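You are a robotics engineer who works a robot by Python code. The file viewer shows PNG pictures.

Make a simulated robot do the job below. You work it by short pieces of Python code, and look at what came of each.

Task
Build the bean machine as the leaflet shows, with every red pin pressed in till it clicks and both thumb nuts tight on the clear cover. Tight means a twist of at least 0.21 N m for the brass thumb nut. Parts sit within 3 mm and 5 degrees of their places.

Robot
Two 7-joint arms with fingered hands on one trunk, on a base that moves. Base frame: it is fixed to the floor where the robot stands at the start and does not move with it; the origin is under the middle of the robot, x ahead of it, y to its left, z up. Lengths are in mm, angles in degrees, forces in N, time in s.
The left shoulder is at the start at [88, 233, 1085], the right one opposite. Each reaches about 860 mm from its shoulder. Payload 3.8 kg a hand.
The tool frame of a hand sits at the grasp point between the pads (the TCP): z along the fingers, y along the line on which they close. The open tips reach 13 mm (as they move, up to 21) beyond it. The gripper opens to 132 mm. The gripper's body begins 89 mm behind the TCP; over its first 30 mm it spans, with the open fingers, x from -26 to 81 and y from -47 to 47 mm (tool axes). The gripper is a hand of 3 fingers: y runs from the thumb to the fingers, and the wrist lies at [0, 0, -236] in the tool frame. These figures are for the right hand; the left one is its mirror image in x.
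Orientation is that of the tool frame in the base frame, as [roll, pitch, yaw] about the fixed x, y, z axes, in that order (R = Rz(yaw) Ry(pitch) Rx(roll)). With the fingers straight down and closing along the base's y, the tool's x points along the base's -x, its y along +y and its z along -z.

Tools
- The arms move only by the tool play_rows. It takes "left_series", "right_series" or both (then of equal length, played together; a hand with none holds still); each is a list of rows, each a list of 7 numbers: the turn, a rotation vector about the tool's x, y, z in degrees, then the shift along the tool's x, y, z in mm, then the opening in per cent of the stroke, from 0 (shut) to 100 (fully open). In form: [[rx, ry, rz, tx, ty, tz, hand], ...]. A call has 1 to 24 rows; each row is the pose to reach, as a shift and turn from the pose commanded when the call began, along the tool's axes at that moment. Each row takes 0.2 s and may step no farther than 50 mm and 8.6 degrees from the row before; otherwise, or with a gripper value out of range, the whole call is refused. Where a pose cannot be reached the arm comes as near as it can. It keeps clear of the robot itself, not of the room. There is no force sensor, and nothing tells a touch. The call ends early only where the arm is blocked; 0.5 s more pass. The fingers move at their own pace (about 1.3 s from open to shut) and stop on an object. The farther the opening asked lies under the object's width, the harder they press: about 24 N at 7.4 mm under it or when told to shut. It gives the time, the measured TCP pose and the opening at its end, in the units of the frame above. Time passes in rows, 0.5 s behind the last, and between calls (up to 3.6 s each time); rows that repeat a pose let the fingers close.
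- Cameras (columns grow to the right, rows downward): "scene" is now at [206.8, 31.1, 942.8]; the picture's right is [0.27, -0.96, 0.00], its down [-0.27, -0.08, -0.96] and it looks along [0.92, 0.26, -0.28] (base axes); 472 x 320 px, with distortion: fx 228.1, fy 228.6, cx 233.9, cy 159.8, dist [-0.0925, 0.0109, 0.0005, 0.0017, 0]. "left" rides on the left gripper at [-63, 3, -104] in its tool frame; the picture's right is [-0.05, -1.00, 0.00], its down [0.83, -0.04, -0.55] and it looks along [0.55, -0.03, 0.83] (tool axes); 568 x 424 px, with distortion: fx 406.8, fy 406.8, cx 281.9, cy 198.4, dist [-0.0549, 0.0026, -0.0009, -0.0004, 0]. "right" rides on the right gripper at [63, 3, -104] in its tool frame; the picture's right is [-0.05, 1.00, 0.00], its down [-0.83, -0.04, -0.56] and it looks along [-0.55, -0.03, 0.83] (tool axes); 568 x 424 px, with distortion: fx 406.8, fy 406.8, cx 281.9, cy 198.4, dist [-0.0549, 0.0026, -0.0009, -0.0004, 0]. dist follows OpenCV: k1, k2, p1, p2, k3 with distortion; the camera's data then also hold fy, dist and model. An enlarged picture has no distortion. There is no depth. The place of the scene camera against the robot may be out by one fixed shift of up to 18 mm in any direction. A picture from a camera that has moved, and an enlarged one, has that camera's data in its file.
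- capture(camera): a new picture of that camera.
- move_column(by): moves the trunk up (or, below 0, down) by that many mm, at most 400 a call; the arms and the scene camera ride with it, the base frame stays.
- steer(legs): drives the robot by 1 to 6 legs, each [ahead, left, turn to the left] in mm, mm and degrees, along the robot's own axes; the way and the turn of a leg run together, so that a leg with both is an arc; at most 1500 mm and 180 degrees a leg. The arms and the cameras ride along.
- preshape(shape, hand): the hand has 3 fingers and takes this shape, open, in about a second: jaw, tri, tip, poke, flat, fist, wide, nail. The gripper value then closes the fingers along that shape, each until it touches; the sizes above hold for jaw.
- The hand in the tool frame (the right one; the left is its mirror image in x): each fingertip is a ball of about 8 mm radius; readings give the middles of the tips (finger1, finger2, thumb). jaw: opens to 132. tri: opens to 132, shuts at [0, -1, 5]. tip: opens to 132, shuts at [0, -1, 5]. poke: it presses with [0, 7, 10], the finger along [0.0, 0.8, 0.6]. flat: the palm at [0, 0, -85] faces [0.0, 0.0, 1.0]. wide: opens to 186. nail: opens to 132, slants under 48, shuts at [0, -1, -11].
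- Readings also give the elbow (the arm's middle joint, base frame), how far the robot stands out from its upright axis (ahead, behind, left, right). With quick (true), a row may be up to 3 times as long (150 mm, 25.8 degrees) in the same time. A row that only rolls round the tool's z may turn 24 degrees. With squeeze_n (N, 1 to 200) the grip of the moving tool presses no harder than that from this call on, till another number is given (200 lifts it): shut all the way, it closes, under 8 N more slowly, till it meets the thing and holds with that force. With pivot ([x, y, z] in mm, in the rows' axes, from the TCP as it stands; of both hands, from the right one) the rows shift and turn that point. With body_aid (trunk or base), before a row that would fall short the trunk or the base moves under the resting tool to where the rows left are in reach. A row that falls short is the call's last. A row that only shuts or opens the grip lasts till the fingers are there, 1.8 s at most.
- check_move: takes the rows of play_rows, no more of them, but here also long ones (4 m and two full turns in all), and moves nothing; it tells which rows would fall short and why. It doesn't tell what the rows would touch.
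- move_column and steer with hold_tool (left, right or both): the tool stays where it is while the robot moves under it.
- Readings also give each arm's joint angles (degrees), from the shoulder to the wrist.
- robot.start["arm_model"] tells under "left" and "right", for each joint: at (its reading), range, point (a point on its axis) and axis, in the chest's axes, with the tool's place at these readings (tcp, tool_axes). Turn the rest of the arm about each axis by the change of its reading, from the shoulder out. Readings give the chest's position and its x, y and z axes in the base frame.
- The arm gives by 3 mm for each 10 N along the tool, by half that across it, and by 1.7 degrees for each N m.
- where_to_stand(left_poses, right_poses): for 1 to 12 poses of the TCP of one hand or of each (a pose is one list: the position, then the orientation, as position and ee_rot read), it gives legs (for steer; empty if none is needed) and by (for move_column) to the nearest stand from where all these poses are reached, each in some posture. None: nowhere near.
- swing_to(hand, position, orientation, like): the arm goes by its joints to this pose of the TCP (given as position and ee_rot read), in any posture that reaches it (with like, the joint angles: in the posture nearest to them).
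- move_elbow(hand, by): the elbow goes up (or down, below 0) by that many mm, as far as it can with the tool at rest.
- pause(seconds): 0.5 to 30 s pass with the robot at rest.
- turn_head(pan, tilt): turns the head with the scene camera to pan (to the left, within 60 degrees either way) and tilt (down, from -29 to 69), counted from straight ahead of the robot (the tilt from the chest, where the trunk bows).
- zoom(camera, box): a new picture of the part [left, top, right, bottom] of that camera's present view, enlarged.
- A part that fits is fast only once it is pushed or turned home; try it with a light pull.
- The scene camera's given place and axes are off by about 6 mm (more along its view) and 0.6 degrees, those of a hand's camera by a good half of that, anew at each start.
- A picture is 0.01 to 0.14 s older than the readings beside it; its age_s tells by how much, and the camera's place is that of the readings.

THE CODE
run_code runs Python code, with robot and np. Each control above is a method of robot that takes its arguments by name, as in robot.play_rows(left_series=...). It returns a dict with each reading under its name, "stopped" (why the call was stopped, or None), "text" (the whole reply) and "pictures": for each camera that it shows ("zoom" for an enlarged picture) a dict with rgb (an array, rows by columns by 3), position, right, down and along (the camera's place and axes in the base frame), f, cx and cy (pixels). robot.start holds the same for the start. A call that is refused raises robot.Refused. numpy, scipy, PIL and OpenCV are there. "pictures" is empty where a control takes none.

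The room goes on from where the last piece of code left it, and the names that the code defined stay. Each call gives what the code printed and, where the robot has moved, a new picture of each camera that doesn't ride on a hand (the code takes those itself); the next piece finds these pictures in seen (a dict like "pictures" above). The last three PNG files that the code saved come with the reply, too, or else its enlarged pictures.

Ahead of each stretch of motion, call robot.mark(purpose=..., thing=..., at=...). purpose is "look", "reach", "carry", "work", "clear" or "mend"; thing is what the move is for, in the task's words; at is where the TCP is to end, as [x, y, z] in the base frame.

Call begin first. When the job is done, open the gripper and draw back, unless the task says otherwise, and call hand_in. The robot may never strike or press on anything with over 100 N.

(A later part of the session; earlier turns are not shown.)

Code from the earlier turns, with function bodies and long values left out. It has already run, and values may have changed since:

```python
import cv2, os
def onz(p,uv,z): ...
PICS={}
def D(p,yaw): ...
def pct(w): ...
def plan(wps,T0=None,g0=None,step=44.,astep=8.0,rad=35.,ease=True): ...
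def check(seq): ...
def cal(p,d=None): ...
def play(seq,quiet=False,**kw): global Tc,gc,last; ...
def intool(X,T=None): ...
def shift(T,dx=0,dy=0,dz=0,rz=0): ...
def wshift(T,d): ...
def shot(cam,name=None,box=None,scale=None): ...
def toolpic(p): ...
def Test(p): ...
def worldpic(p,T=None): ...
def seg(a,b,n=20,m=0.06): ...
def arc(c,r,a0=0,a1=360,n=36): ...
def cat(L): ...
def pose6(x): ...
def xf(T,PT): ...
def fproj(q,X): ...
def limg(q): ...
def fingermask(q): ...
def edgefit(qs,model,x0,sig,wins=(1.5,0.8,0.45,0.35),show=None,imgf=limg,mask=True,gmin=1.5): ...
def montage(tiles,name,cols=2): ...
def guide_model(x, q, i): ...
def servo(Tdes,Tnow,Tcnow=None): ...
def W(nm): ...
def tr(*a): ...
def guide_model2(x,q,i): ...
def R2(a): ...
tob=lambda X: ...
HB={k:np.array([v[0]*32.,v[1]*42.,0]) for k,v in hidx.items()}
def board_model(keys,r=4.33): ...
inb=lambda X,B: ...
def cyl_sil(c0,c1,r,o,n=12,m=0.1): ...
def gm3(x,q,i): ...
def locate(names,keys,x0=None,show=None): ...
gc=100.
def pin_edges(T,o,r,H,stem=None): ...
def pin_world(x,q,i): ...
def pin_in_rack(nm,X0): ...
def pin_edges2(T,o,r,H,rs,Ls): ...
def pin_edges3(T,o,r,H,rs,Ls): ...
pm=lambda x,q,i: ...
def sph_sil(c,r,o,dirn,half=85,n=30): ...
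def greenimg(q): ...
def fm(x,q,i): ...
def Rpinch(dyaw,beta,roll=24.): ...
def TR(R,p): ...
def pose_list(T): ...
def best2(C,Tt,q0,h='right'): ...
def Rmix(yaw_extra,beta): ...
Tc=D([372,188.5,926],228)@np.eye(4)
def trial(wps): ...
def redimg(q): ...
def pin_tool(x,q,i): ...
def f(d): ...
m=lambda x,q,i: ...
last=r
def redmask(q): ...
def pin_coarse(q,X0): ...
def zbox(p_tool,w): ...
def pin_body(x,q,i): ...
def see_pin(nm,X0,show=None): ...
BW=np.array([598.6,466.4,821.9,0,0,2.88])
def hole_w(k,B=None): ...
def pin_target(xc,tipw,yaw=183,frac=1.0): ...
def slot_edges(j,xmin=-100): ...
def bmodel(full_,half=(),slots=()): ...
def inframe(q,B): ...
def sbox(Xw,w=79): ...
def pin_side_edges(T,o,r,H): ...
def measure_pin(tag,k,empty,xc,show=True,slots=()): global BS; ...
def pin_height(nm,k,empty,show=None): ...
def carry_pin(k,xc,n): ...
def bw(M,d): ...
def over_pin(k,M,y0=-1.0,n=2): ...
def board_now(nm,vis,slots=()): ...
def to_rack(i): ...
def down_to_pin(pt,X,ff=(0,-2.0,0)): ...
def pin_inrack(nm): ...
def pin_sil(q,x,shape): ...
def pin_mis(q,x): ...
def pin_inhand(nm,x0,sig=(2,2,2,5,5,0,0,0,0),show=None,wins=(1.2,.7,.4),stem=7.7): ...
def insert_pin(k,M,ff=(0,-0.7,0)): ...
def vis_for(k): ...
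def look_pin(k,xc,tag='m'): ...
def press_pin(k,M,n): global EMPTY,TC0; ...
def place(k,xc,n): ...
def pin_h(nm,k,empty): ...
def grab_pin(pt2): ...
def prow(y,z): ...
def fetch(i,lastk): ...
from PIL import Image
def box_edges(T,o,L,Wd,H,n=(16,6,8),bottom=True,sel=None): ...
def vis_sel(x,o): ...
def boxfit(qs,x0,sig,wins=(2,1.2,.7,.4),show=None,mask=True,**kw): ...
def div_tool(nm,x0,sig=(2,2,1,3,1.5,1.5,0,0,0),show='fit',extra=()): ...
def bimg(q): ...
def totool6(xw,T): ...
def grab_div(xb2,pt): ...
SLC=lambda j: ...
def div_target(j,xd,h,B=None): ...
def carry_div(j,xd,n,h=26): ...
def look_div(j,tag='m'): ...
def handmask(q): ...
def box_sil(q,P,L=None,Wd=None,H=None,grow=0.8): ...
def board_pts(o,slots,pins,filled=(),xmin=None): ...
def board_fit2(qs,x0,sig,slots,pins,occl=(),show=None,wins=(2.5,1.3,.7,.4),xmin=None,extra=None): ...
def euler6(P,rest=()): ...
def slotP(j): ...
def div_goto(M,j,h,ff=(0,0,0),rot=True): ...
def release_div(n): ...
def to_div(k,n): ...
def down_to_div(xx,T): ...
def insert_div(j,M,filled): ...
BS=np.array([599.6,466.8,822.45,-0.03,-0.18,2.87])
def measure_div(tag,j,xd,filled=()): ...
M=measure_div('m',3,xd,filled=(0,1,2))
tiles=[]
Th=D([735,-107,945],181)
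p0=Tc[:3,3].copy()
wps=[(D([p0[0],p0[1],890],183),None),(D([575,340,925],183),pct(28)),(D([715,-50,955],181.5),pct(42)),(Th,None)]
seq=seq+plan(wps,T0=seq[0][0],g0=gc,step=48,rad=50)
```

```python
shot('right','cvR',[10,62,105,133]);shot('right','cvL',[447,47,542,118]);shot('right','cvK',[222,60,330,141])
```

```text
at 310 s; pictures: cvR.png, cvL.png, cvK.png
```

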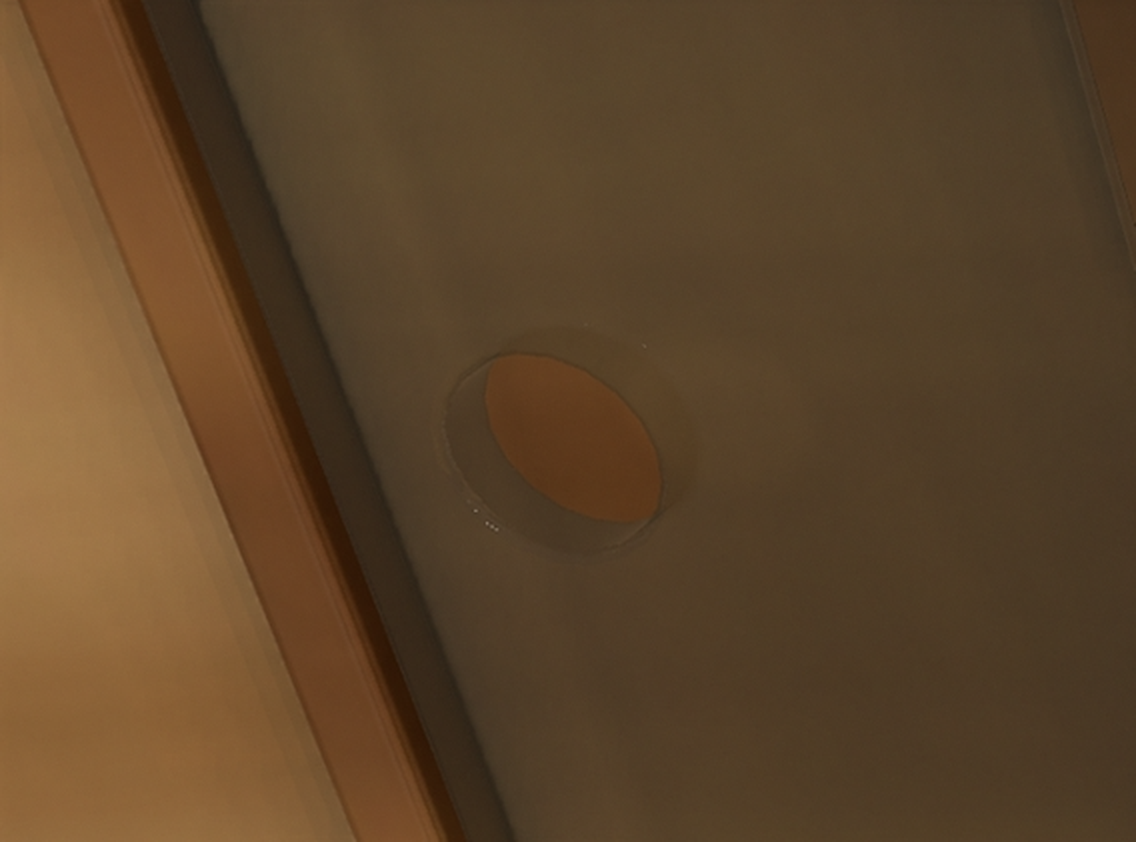

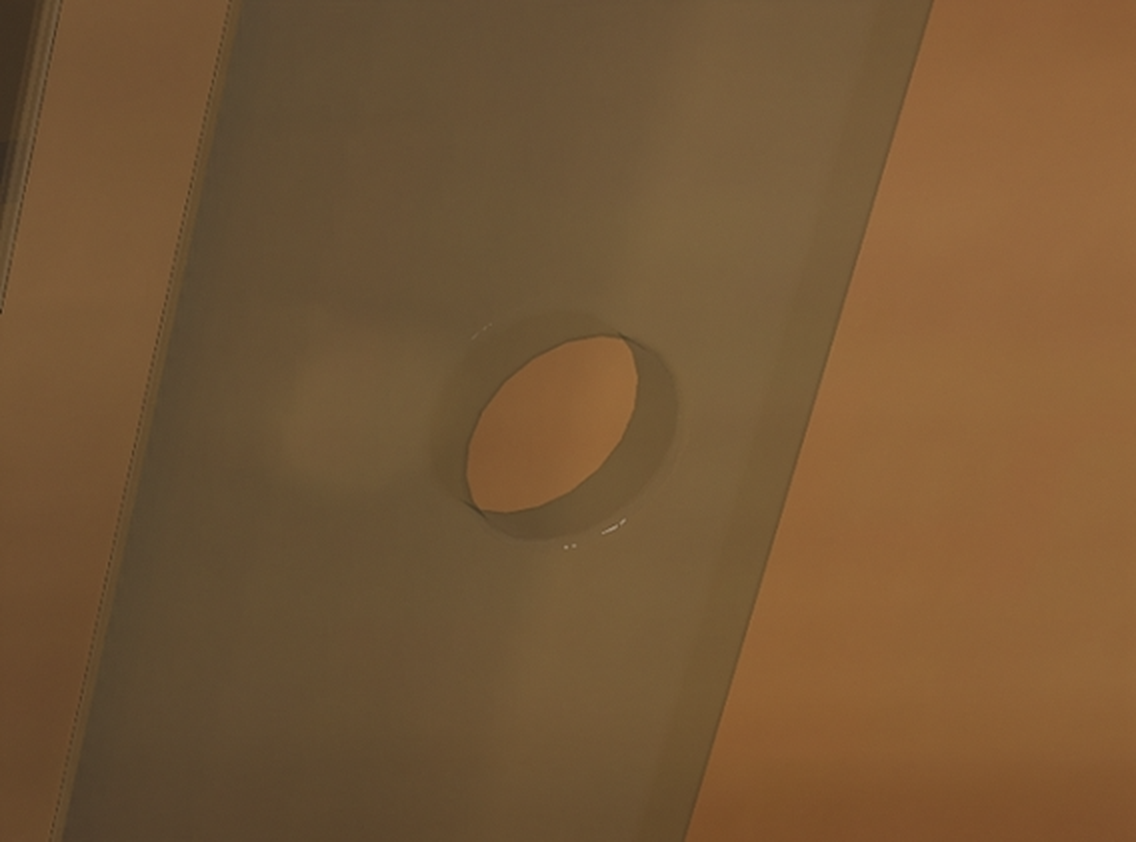

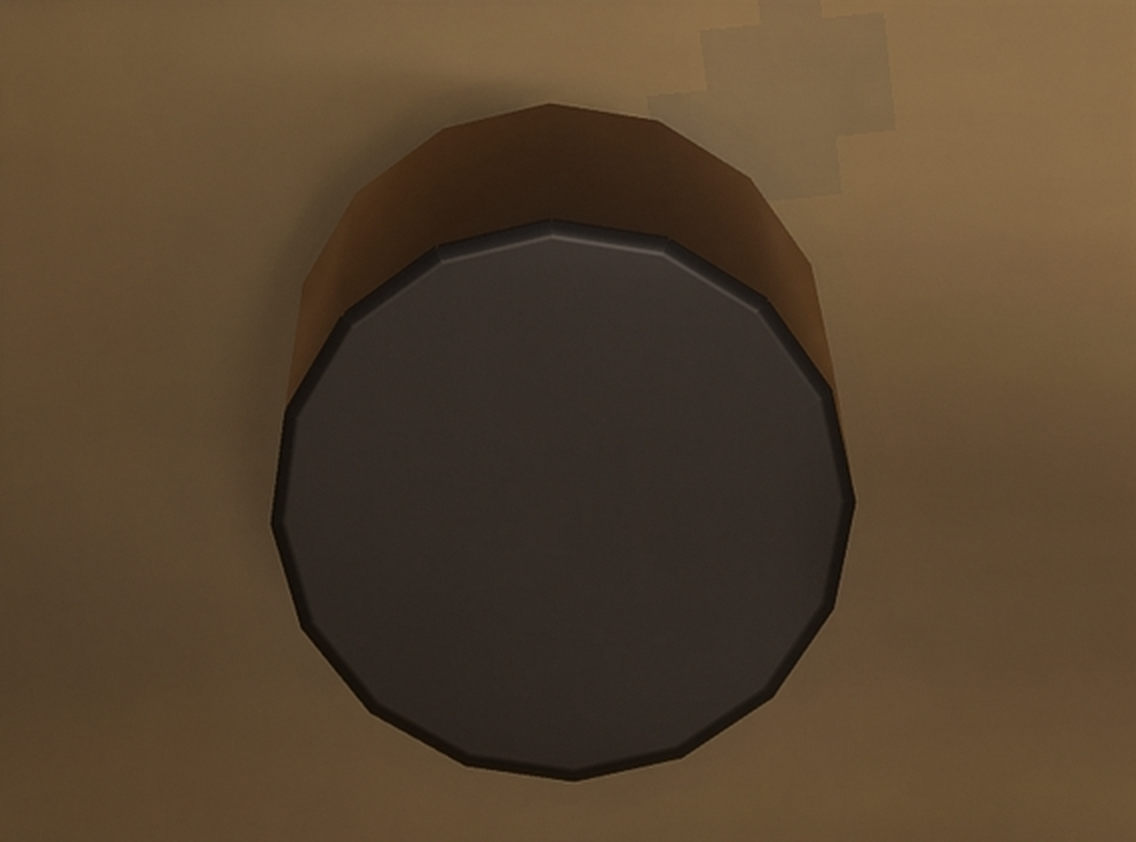

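```python
for z in (824,826,828,830):
    a=onz(W('cvR'),np.array([573,438])/2-.25,z);b=onz(W('cvL'),np.array([552,424])/2-.25,z)
    print(z,a,b,np.linalg.norm(a-b),(a+b)/2,np.degrees(np.arctan2(-(b-a)[0],(b-a)[1])))
top=np.array([(552,219),(668,238),(767,297),(832,391),(855,502),(834,609),(774,697),(683,757),(575,781),(466,765),(370,712),(301,627),(271,523),(286,411),(346,313),(437,246)])/2-.25
bot=np.array([(303,288),(358,191),(444,128),(550,103),(658,121),(751,179),(812,266)])/2-.25
for z in (856,858,860,862):
    P=np.array([onz(W('cvK'),u,z) for u in top]);c=P.mean(0);print('top',z,c,np.linalg.norm(P-c,axis=1).mean(),np.degrees(np.arctan2((P[8]-P[0])[1],(P[8]-P[0])[0])))
for z in (826,828,830,832):
    P=np.array([onz(W('cvK'),u,z) for u in bot]);A=np.c_[2*P[:,:2],np.ones(len(P))];s=np.linalg.lstsq(A,(P[:,:2]**2).sum(1),rcond=None)[0];print('bot',z,s[:2],np.sqrt(s[2]+s[0]**2+s[1]**2))
# hole size, side edge, back edge
z=828
print('lens L',np.linalg.norm(onz(W('cvL'),np.array([483,513])/2,z)-onz(W('cvL'),np.array([622,336])/2,z)))
print('left edge',onz(W('cvL'),np.array([932,0])/2,830),onz(W('cvL'),np.array([686,840])/2,830),onz(W('cvL'),np.array([876,0])/2,826),onz(W('cvL'),np.array([636,840])/2,826))
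print('right edge',onz(W('cvR'),np.array([143,0])/2,830),onz(W('cvR'),np.array([466,840])/2,830))
print('front edge',[onz(W('cov8'),np.array(u)/2,828) for u in [(440,509),(740,506)]])
shot('right','cvB',[130,240,440,320])
```

```text
824 [ 742.4  -236.13  824.  ] [744.61  13.48 824.  ] 249.61940309926936 [ 743.51 -111.33  824.  ] -0.5077540698349415
826 [ 741.75 -234.99  826.  ] [743.94  12.39 826.  ] 247.39119302674408 [ 742.85 -111.3   826.  ] -0.5077540698349412
828 [ 741.1  -233.85  828.  ] [743.27  11.3  828.  ] 245.16298295421882 [ 742.19 -111.27  828.  ] -0.5077540698349406
830 [ 740.45 -232.71  830.  ] [742.6   10.22 830.  ] 242.93477288169353 [ 741.52 -111.24  830.  ] -0.5077540698349403
top 856 [ 743.17 -111.12  856.  ] 14.066686150700992 -0.6095392132804003
top 858 [ 742.4  -111.09  858.  ] 13.920199173094321 -0.609539213280407
top 860 [ 741.63 -111.06  860.  ] 13.77371219548764 -0.6095392132804139
top 862 [ 740.87 -111.03  862.  ] 13.627225217880964 -0.6095392132803912
bot 826 [ 747.01 -111.31] 14.746030533086778
bot 828 [ 746.32 -111.29] 14.61321556352897
bot 830 [ 745.62 -111.26] 14.480400594015927
bot 832 [ 744.92 -111.23] 14.34758562449064
lens L 9.705075580448508
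left edge [723.49  22.94 830.  ] [764.64  22.62 830.  ] [724.36  22.69 826.  ] [766.26  22.39 826.  ]
right edge [ 719.05 -245.1   830.  ] [ 761.11 -245.52  830.  ]
front edge [array([ 598.67, -243.94,  828.  ]), array([ 599.1, -169.8,  828. ])]
at 310 s; pictures: cvB.png
```

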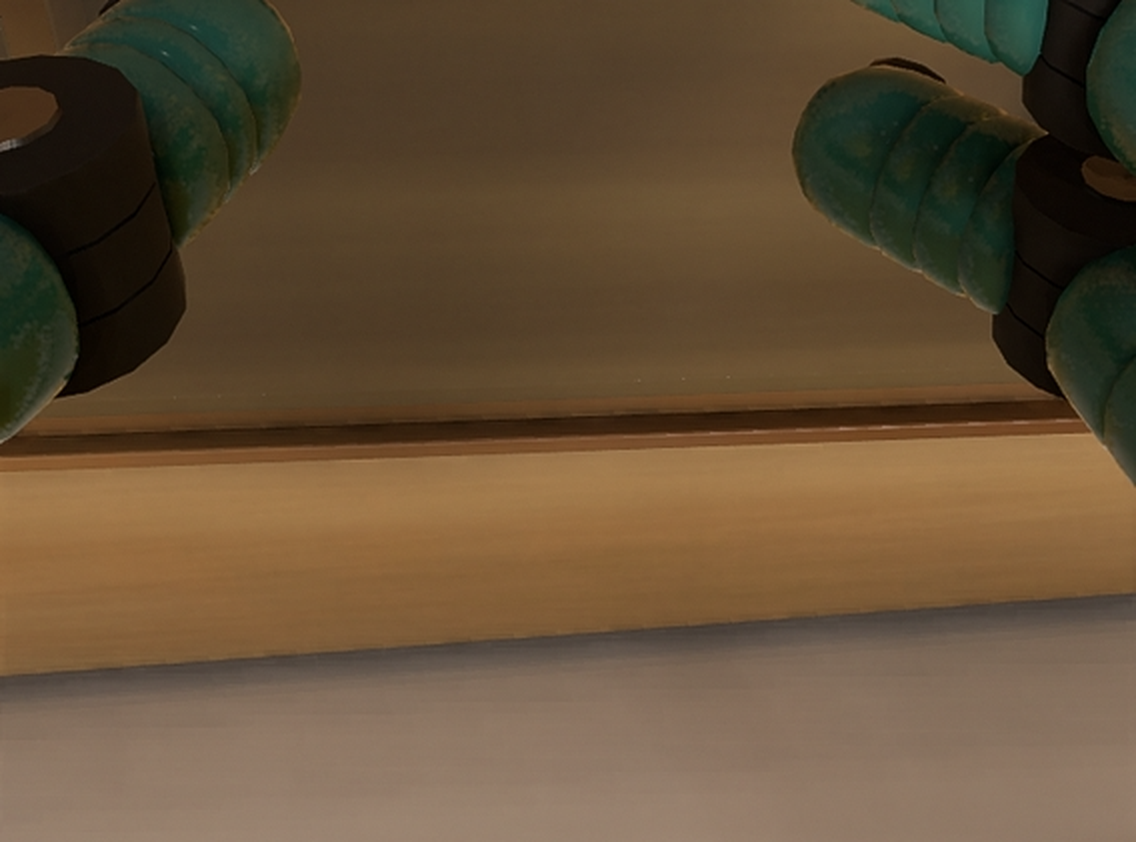

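```python
tiles=[]
for n in PICS:
    p=PICS[n]
    if p['cam']!='right' or n.startswith('cv'): continue
    try: q=W(n)
    except Exception as e: continue
    X=np.array([[743,-111,842.]]);dep=((X-q['position'])@q['along'])[0]
    if dep<=0: continue
    u,v=fproj(q,X)[0];H_,W_=p['rgb'].shape[:2]
    if 0<u<W_ and 0<v<H_:
        r=int(35*q['f']/dep);d=X[0]-q['position'];print(n,round(u),round(v),r,round(np.degrees(np.arctan2(np.hypot(*d[:2]),-d[2]))))
        im=cv2.copyMakeBorder(p['rgb'],r,r,r,r,cv2.BORDER_CONSTANT)[int(v):int(v)+2*r,int(u):int(u)+2*r]
        im=(255*(cv2.resize(im,(360,360),interpolation=cv2.INTER_CUBIC)/255.)**0.6).astype(np.uint8);cv2.putText(im,n,(5,25),0,0.9,(255,255,255),2);tiles.append(im)
while len(tiles)%4: tiles.append(tiles[0]*0)
Image.fromarray(np.vstack([np.hstack(tiles[i:i+4]) for i in range(0,len(tiles),4)])).save('old.png')
```

```text
B0 23 336 31 59
C0 289 419 46 62
R0 247 349 24 54
at 310 s; pictures: old.png
```

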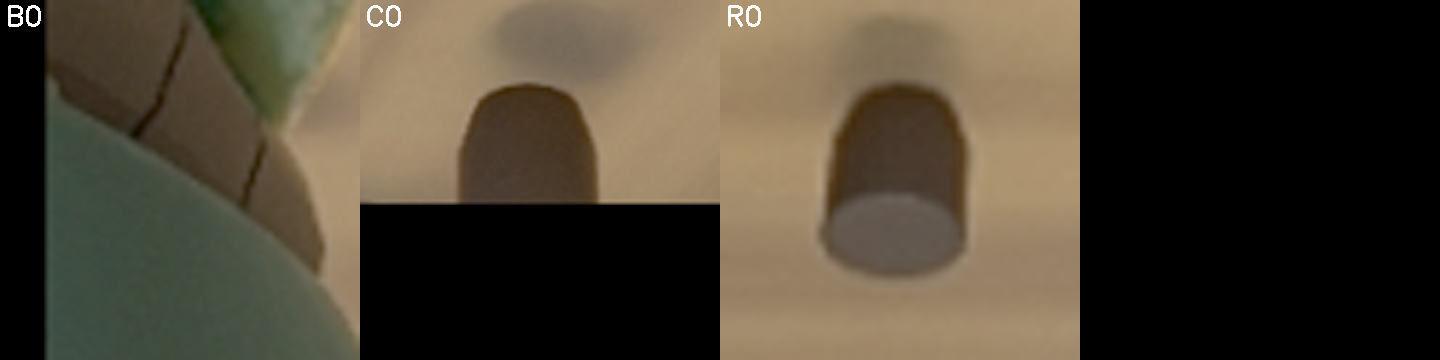

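```python
KN=np.array([742.8,-111.1,857.]);KYAW=-0.55
KGRIP=np.array([-2.2,1.3,-10.])
def knob_edges(T,o,r=14.0,H=19.5,n=16,ph=0,bottom=True):
    """origin: middle of the knob's top, z up"""
    ol=T[:3,:3].T@(o-T[:3,3]);a=np.radians(ph+np.arange(n+1)*360/n);V=np.c_[r*np.cos(a),r*np.sin(a),0*a];E=[]
    for i in range(n):
        E.append(seg(V[i],V[i+1],4,.15))
    if bottom:
        for i in range(n):
            m=(V[i]+V[i+1])/2
            if (ol-m)[:2]@m[:2]>0.25*np.linalg.norm((ol-m)[:2])*r: E.append(seg(V[i]-[0,0,H],V[i+1]-[0,0,H],4,.15))
    return xf(T,cat(E))
def knobfit(qs,x0,sig,wins=(1.5,.8,.45,.3),show=None,mask=True):
    P0=pose6(x0);bases=[xf(np.linalg.inv(P0),knob_edges(P0,q['position'],x0[6],x0[7])) for q in qs]
    def m(x,q,i):
        P,Tn=bases[i];P=P*[x[6]/x0[6],x[6]/x0[6],x[7]/x0[7]];return xf(pose6(x),(P,Tn))
    return edgefit(qs,m,x0,sig,wins=wins,show=show,mask=mask)
xk,sd,inf=knobfit([W('cvK')],np.r_[KN,0,0,KYAW,14,19.5],[2,2,0,0,0,2,.5,2]);print(xk,sd,inf)
T=Test(PICS['cvA'])
Tdes=D([0,0,0],180);Tdes[:3,3]=xk[:3]-Tdes[:3,:3]@KGRIP
Tg=TR(D([0,0,0],180.3)[:3,:3],Tdes[:3,3]-(T[:3,3]-Tc[:3,3])*[1,0.6,1])
play(plan([(wshift(Tg,[0,0,35]),None),(Tg,None)],step=32,rad=20))
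shot('right','k0');shot('right','k1',[195,110,375,244])
xk2,sd,inf=knobfit([W('k1')],xk,[3,3,2,0,0,2,0,0],wins=(3,1.5,.8,.45,.3),show='fit');print(xk2,sd,inf,intool(xk2[:3],Test(PICS['k1'])))
```

```text
[ 742.76 -111.17  857.      0.      0.     -0.53   14.04   18.51] [0.03 0.03 0.   0.   0.   0.71 0.02 0.21] (88, 0.024)
t 311.8 pos [742.7, -110.9, 845.5] [179.4, -0.1, -179.9] w 41.9 err [-1.6  0.2 -2.1] [ 0.6  0.1 -0.2]
[ 743.52 -109.77  857.19    0.      0.     -0.5    14.04   18.51] [0.11 0.03 0.16 0.   0.   0.9  0.   0.  ] (79, 0.042) [ -0.93   1.47 -12.08]
at 312 s; pictures: scene, k0.png, k1.png, fit.png
```

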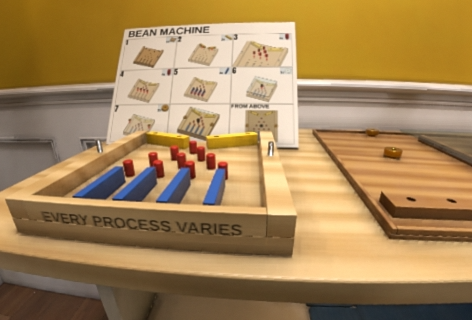

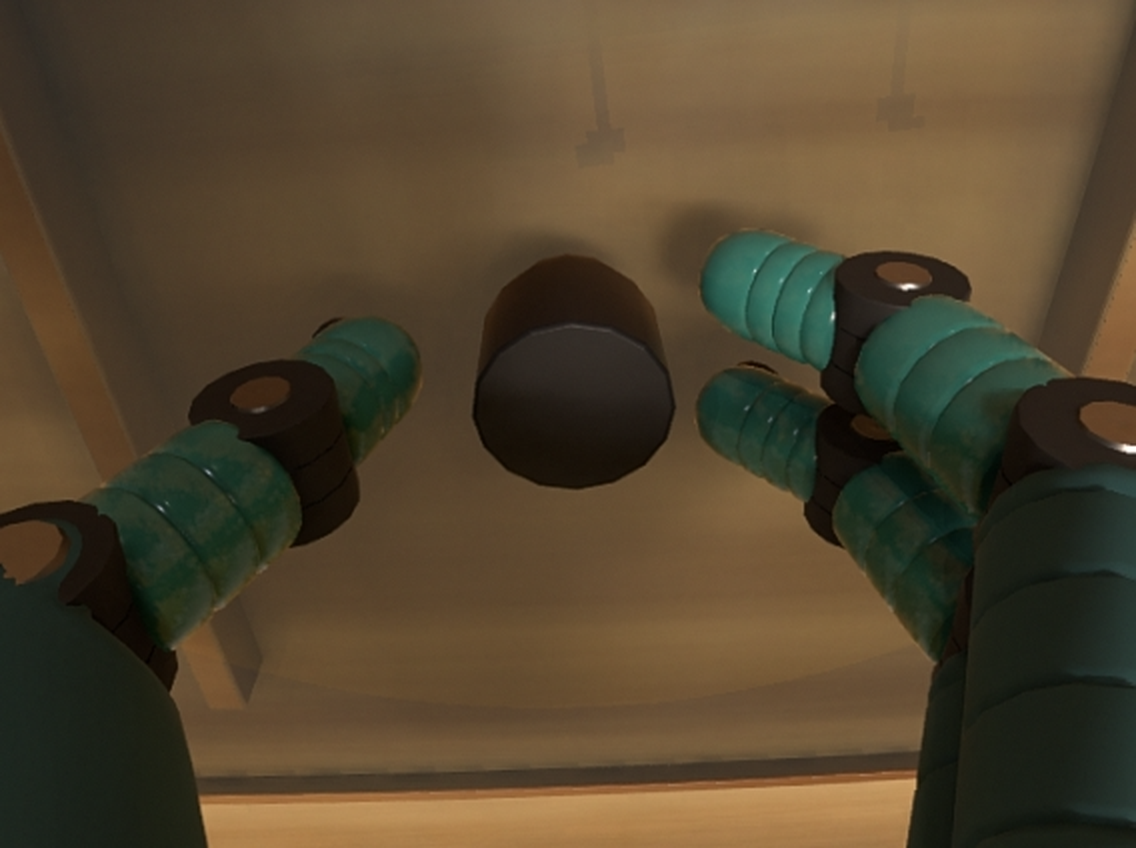

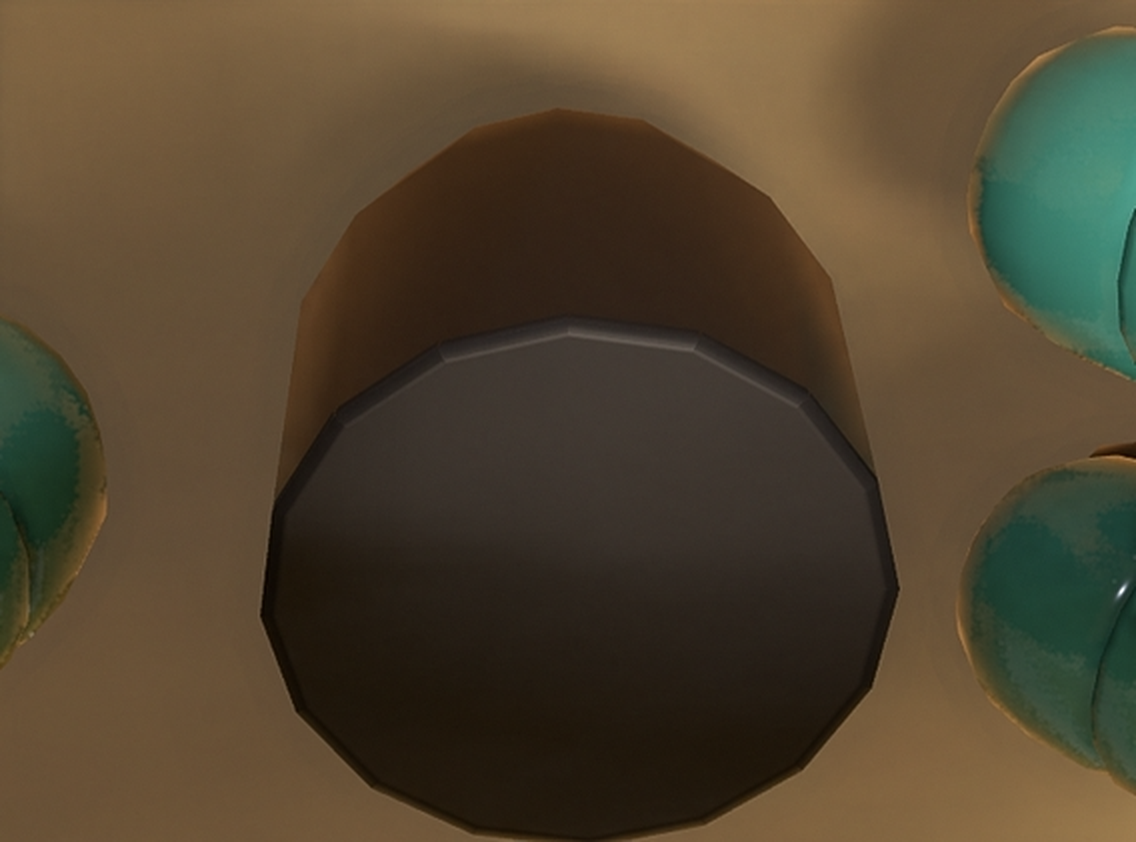

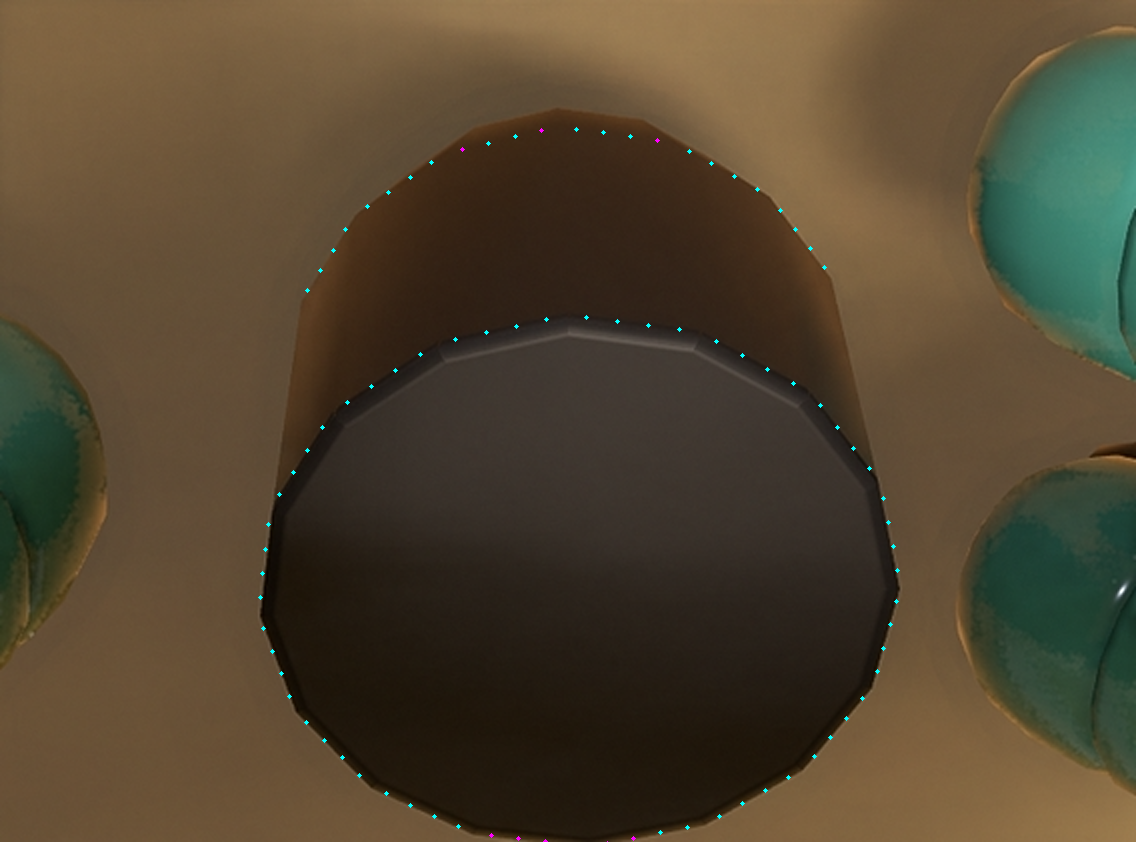

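```python
T0=shift(Tc,1.2,0.1,-1.8)
play([(T0,pct(34)),(T0,pct(27)),(T0,pct(10))],squeeze_n=20)
shot('right','k2');shot('right','k3',[190,115,380,257])
x0=totool6(xk2,Test(PICS['k1']));x0[:3]-=[1.2,0.1,-1.8]
xg,sd,inf=knobfit([toolpic(PICS['k3'])],x0,[2,2,2,0,0,2,0,0],wins=(2,1.2,.7,.4,.3),show='fit');print(xg,sd,inf,last['right_fingertips'])
```

```text
t 313.3 pos [739.5, -112.9, 846.6] [179.4, -0.1, -179.9] w 23.9 err [-3.6 -1.8 -2.8] [ 0.6  0.1 -0.2]
[  -2.35    1.92  -10.24  179.41    0.17 -179.34   14.04   18.51] [0.19 0.07 0.25 0.   0.   1.08 0.   0.  ] (51, 0.035) [[12.2, 16.2, 3.4], [-11.8, 19.1, 4.3], [0.9, -17.8, 3.0]]
at 313 s; pictures: scene, k2.png, k3.png, fit.png
```

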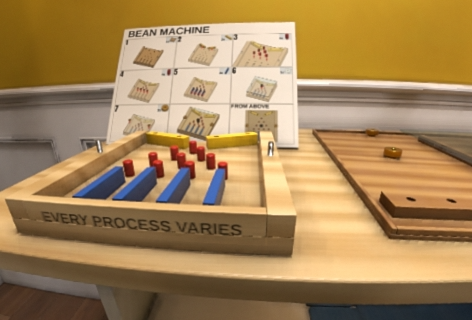

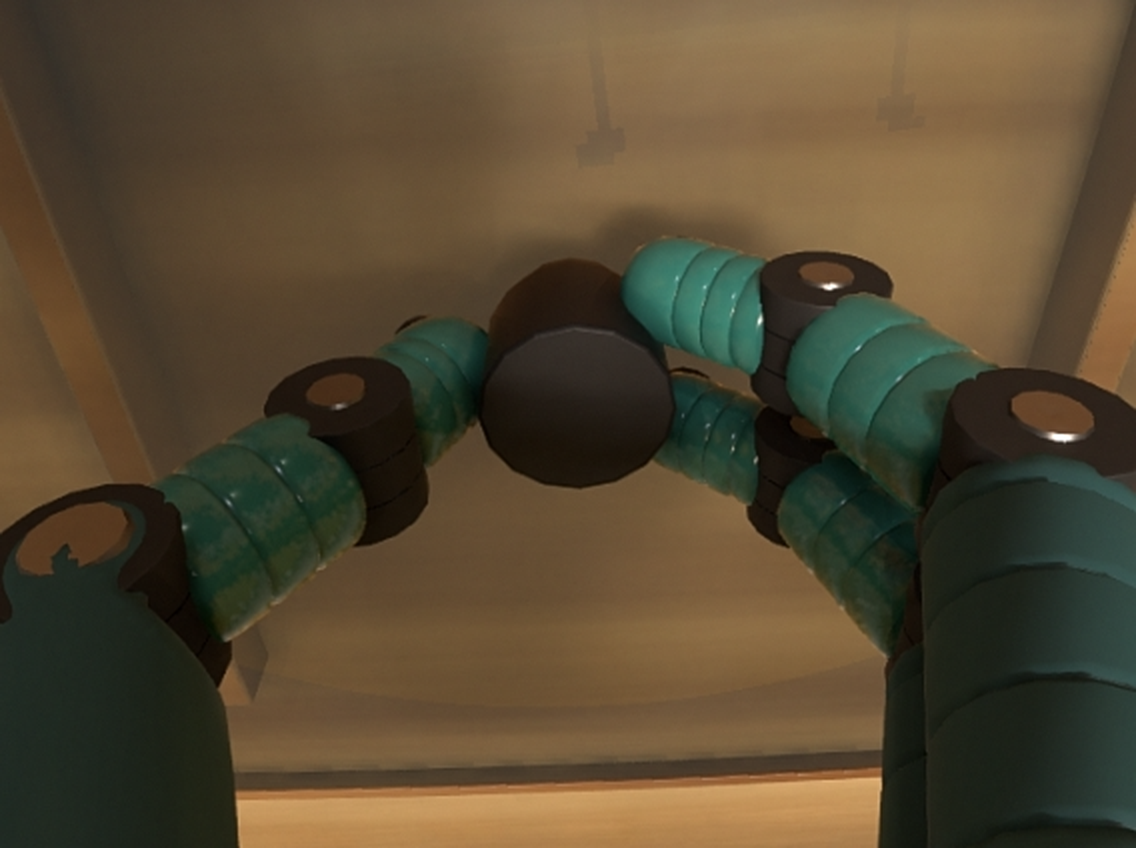

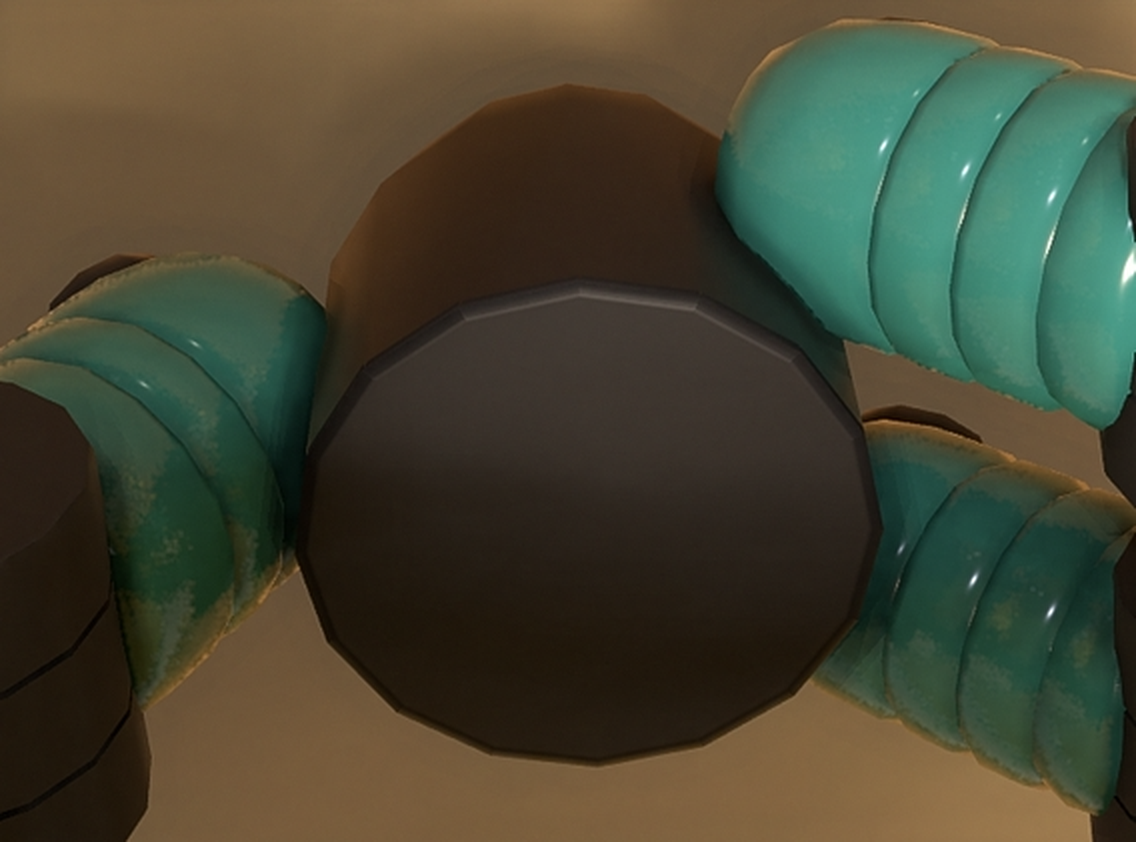

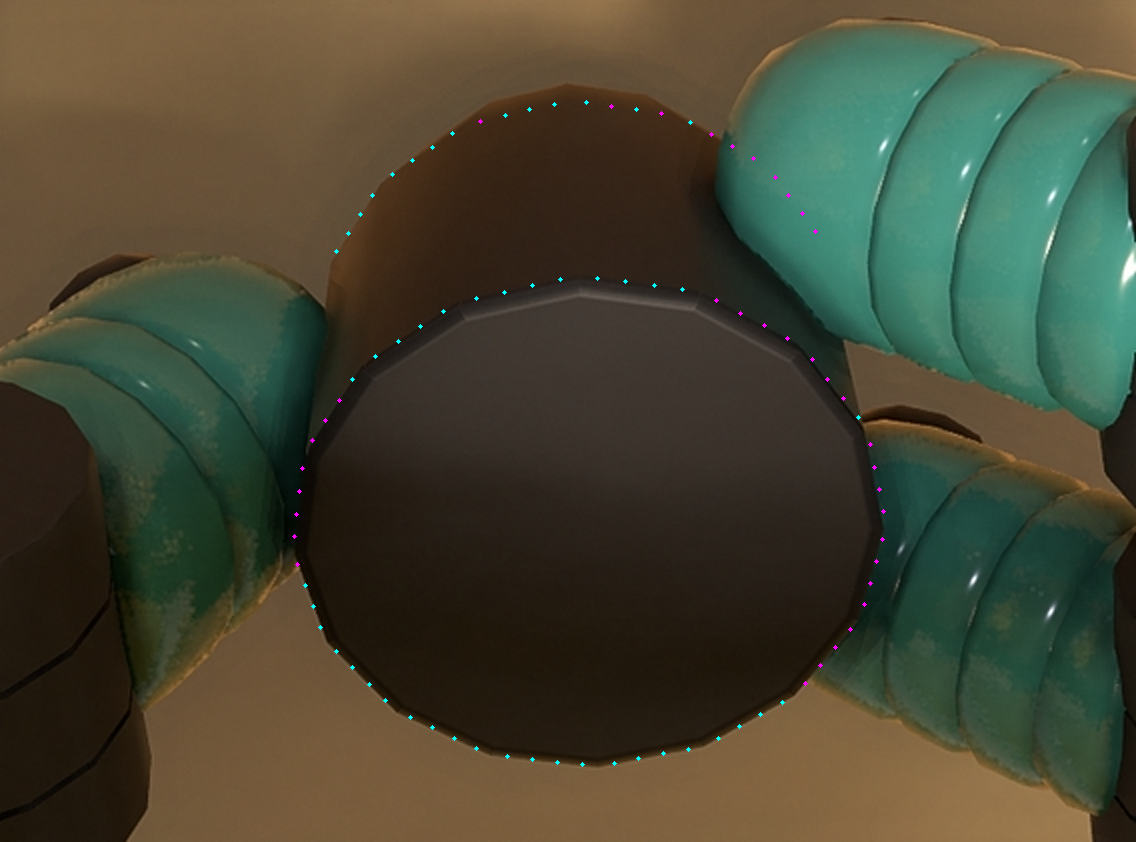

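```python
robot.mark(purpose='carry',thing='clear cover',at=[596,465,866])
T0=Tc.copy()
play([(wshift(T0,[0,0,3]),gc),(wshift(T0,[0,0,9]),gc),(wshift(T0,[0,0,18]),gc),(wshift(T0,[0,0,27]),gc)])
shot('right','k4');shot('right','k5',[190,115,380,257])
xg2,sd,inf=knobfit([toolpic(PICS['k5'])],xg,[2,2,2,3,3,2,0,0],wins=(2,1.2,.7,.4,.3));print(xg2,sd,inf,last['right_fingertips'])
shot('scene','k6',[380,100,472,180])
```

```text
t 314.5 pos [740.6, -111.9, 874.2] [179.4, -0.1, -179.9] w 23.3 err [-2.5 -0.8 -2.2] [ 0.6  0.1 -0.2]
[  -2.93    2.18  -10.06  179.31   -3.37 -179.36   14.04   18.51] [0.2  0.09 0.32 0.56 0.3  1.15 0.   0.  ] (53, 0.04) [[12.2, 16.2, 3.4], [-11.8, 19.1, 4.3], [0.9, -17.8, 3.0]]
at 315 s; pictures: scene, k4.png, k5.png, k6.png
```

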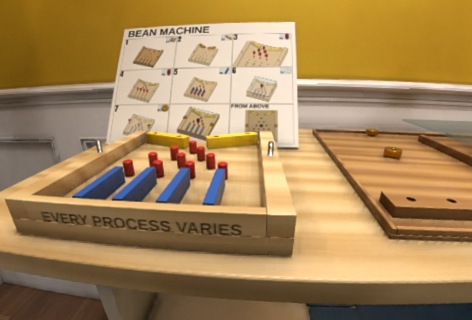

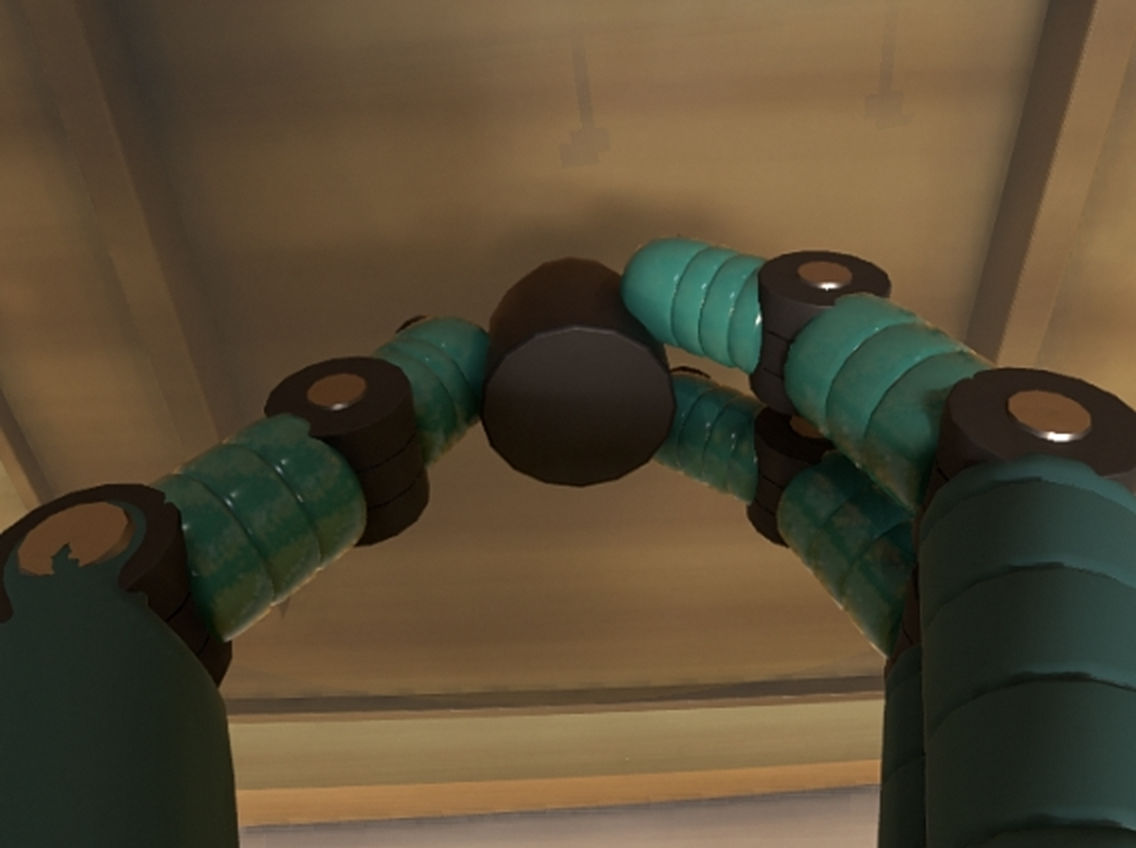

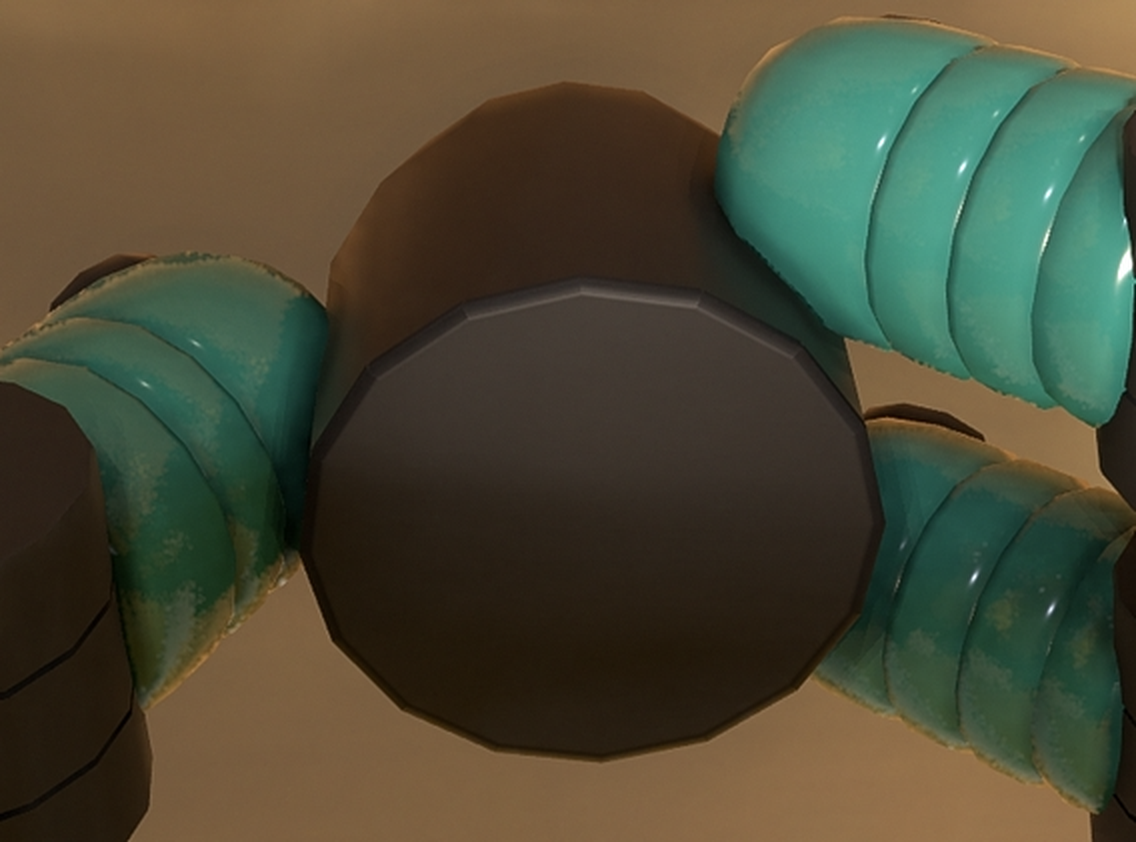

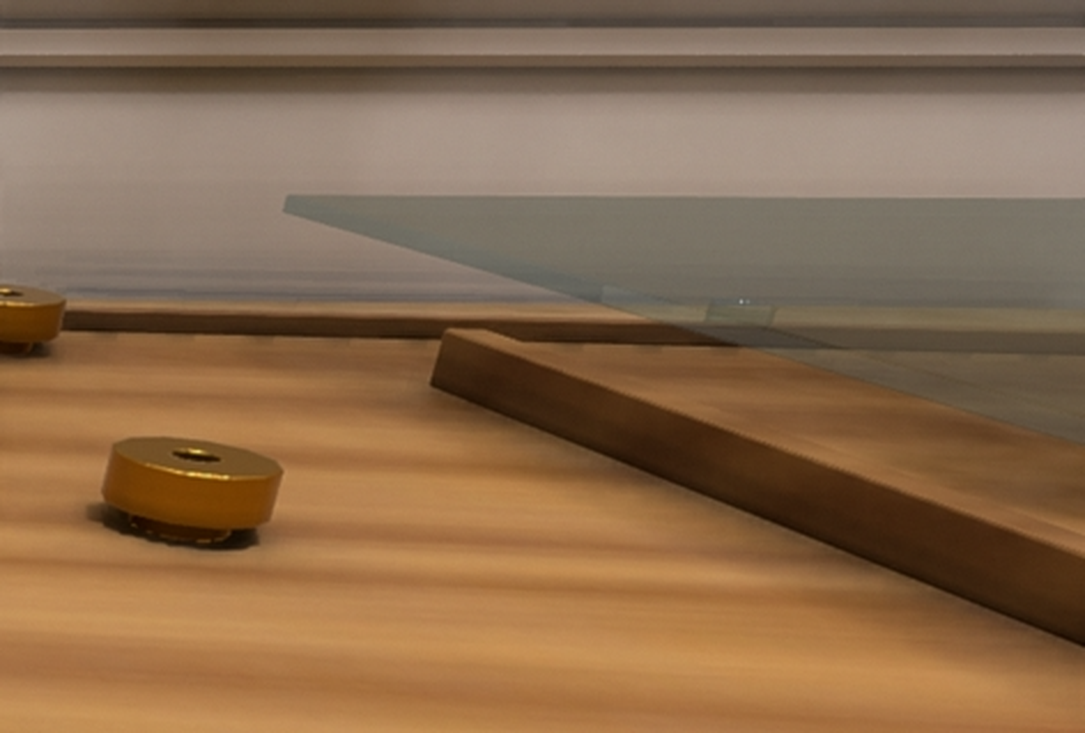

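```python
tiles=[];cand=[]
B=pose6(BW+[.4,.3,0,0,0,0])
for n in PICS:
    p=PICS[n]
    if p['cam']!='right': continue
    try: q=W(n)
    except Exception as e: continue
    for sgn in(-1,1):
        X=(B@[-3,123.3*sgn,31,1])[None,:3];dep=((X-q['position'])@q['along'])[0]
        if dep<=0: continue
        u,v=fproj(q,X)[0];H_,W_=p['rgb'].shape[:2]
        if 8<u<W_-8 and 8<v<H_-8 and not handmask(q)[int(v),int(u)]:
            r=int(18*q['f']/dep);cand.append((n,sgn))
            im=cv2.copyMakeBorder(p['rgb'],r,r,r,r,cv2.BORDER_CONSTANT)[int(v):int(v)+2*r,int(u):int(u)+2*r]
            im=cv2.resize(im,(240,240),interpolation=cv2.INTER_CUBIC);cv2.putText(im,n+' %d'%sgn,(5,25),0,0.8,(255,255,255),2);tiles.append(im)
while len(tiles)%6: tiles.append(tiles[0]*0)
Image.fromarray(np.vstack([np.hstack(tiles[i:i+6]) for i in range(0,len(tiles),6)])).save('old.png')
print(cand)
```

```text
[('A1', -1), ('A1', 1), ('B0', -1), ('J0', -1), ('L0', -1), ('M0', -1), ('M2', -1), ('p0', -1)]
at 315 s; pictures: old.png
```

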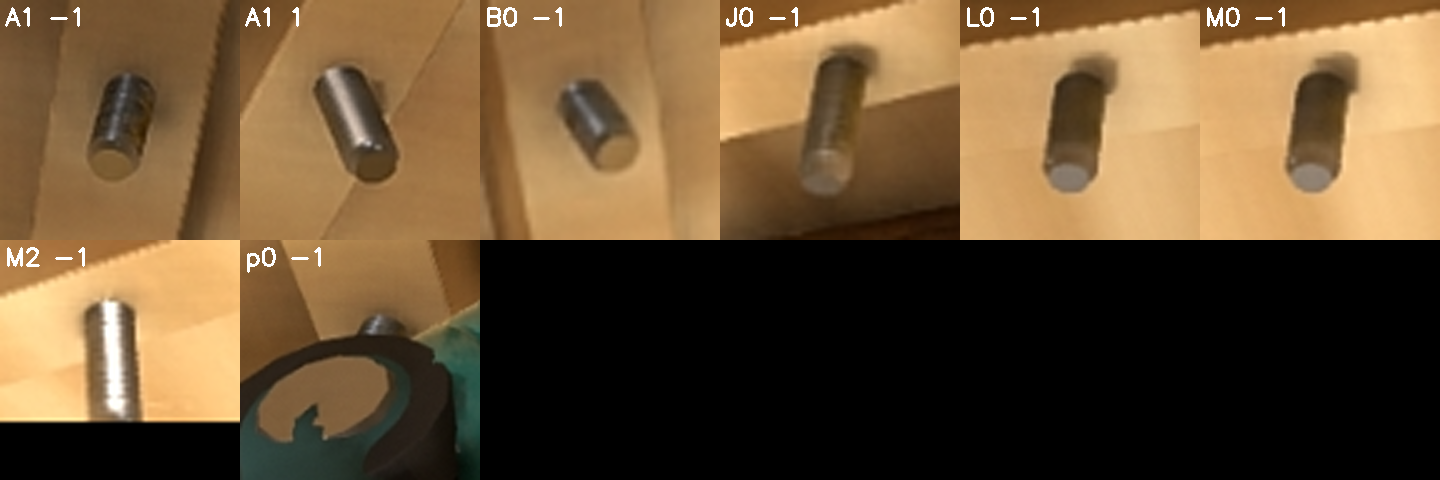

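```python
def stud_edges(x,o,base=True):
    c=np.array([x[0],x[1],0.]);zt,zb,r=x[2],x[3],x[4];ol=o-c;a=np.degrees(np.arctan2(ol[1],ol[0]))
    E=[cyl_sil((x[0],x[1],zb+1),(x[0],x[1],zt-2),r,o,8,0.05),arc((x[0],x[1],zt),r-0.9,a+110,a+250,8)]
    if base: E.append(arc((x[0],x[1],zb),r,a-65,a+65,8))
    return cat(E)
Bp={}
for n in ['A1','B0','J0','L0','M0','M2']:
    xb,sd,inf=edgefit([W(n)],board_model(list(HB)),BW,[3,3,1.5,.15,.15,.3],wins=(4,3,1.5,.8,.4));Bp[n]=pose6(xb);print(n,xb,inf)
shot('scene','sR',sbox((B@[-3,-123.3,31,1])[:3]));shot('scene','sL',sbox((B@[-3,123.3,31,1])[:3]));shot('scene','sM',[110,130,240,218])
xs,sd,infs=board_fit2([cal(PICS['sM'])],BS,[1,1,1,.1,.1,.1],[],list(HB),[B@slotP(i) for i in range(4)],wins=(1.3,.7,.4));print(xs,infs)
for nm,sg,ns in(('R',-1,['A1','B0','J0','L0','M0']),('L',1,['A1'])):
    qs=[inframe(W(n),Bp[n]) for n in ns]+[inframe(cal(PICS['s'+nm]),pose6(xs))]
    x,sd,inf=edgefit(qs,lambda x,q,i: stud_edges(x,q['position']),[-3,123.3*sg,41.5,21.4,3.9],[3,3,2,.5,.3],wins=(2.5,1.5,.8,.5),mask=False,show='fit'+nm);print(nm,x,sd,inf)
```

```text
A1 [599.5  466.5  820.26  -0.07   0.15   2.88] (240, 0.074)
B0 [597.87 466.49 821.06   0.01   0.03   2.86] (126, 0.19)
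J0 [595.88 467.29 821.31   0.02  -0.01   2.88] (112, 0.137)
L0 [596.81 466.03 822.32   0.02  -0.     2.77] (120, 0.066)
M0 [596.93 465.94 822.28   0.02   0.     2.79] (120, 0.058)
M2 [600.33 466.78 821.54  -0.01  -0.01   2.89] (56, 0.201)
[599.78 466.78 822.52  -0.02  -0.13   2.79] (279, 0.223)
R [  -2.02 -123.73   40.66   21.97    3.77] [0.07 0.04 0.13 0.12 0.04] (187, 0.154)
L [ -2.31 124.93  40.95  21.38   2.79] [0.28 0.23 0.16 0.17 0.08] (58, 0.156)
at 315 s; pictures: sM.png, fitR.png, fitL.png
```

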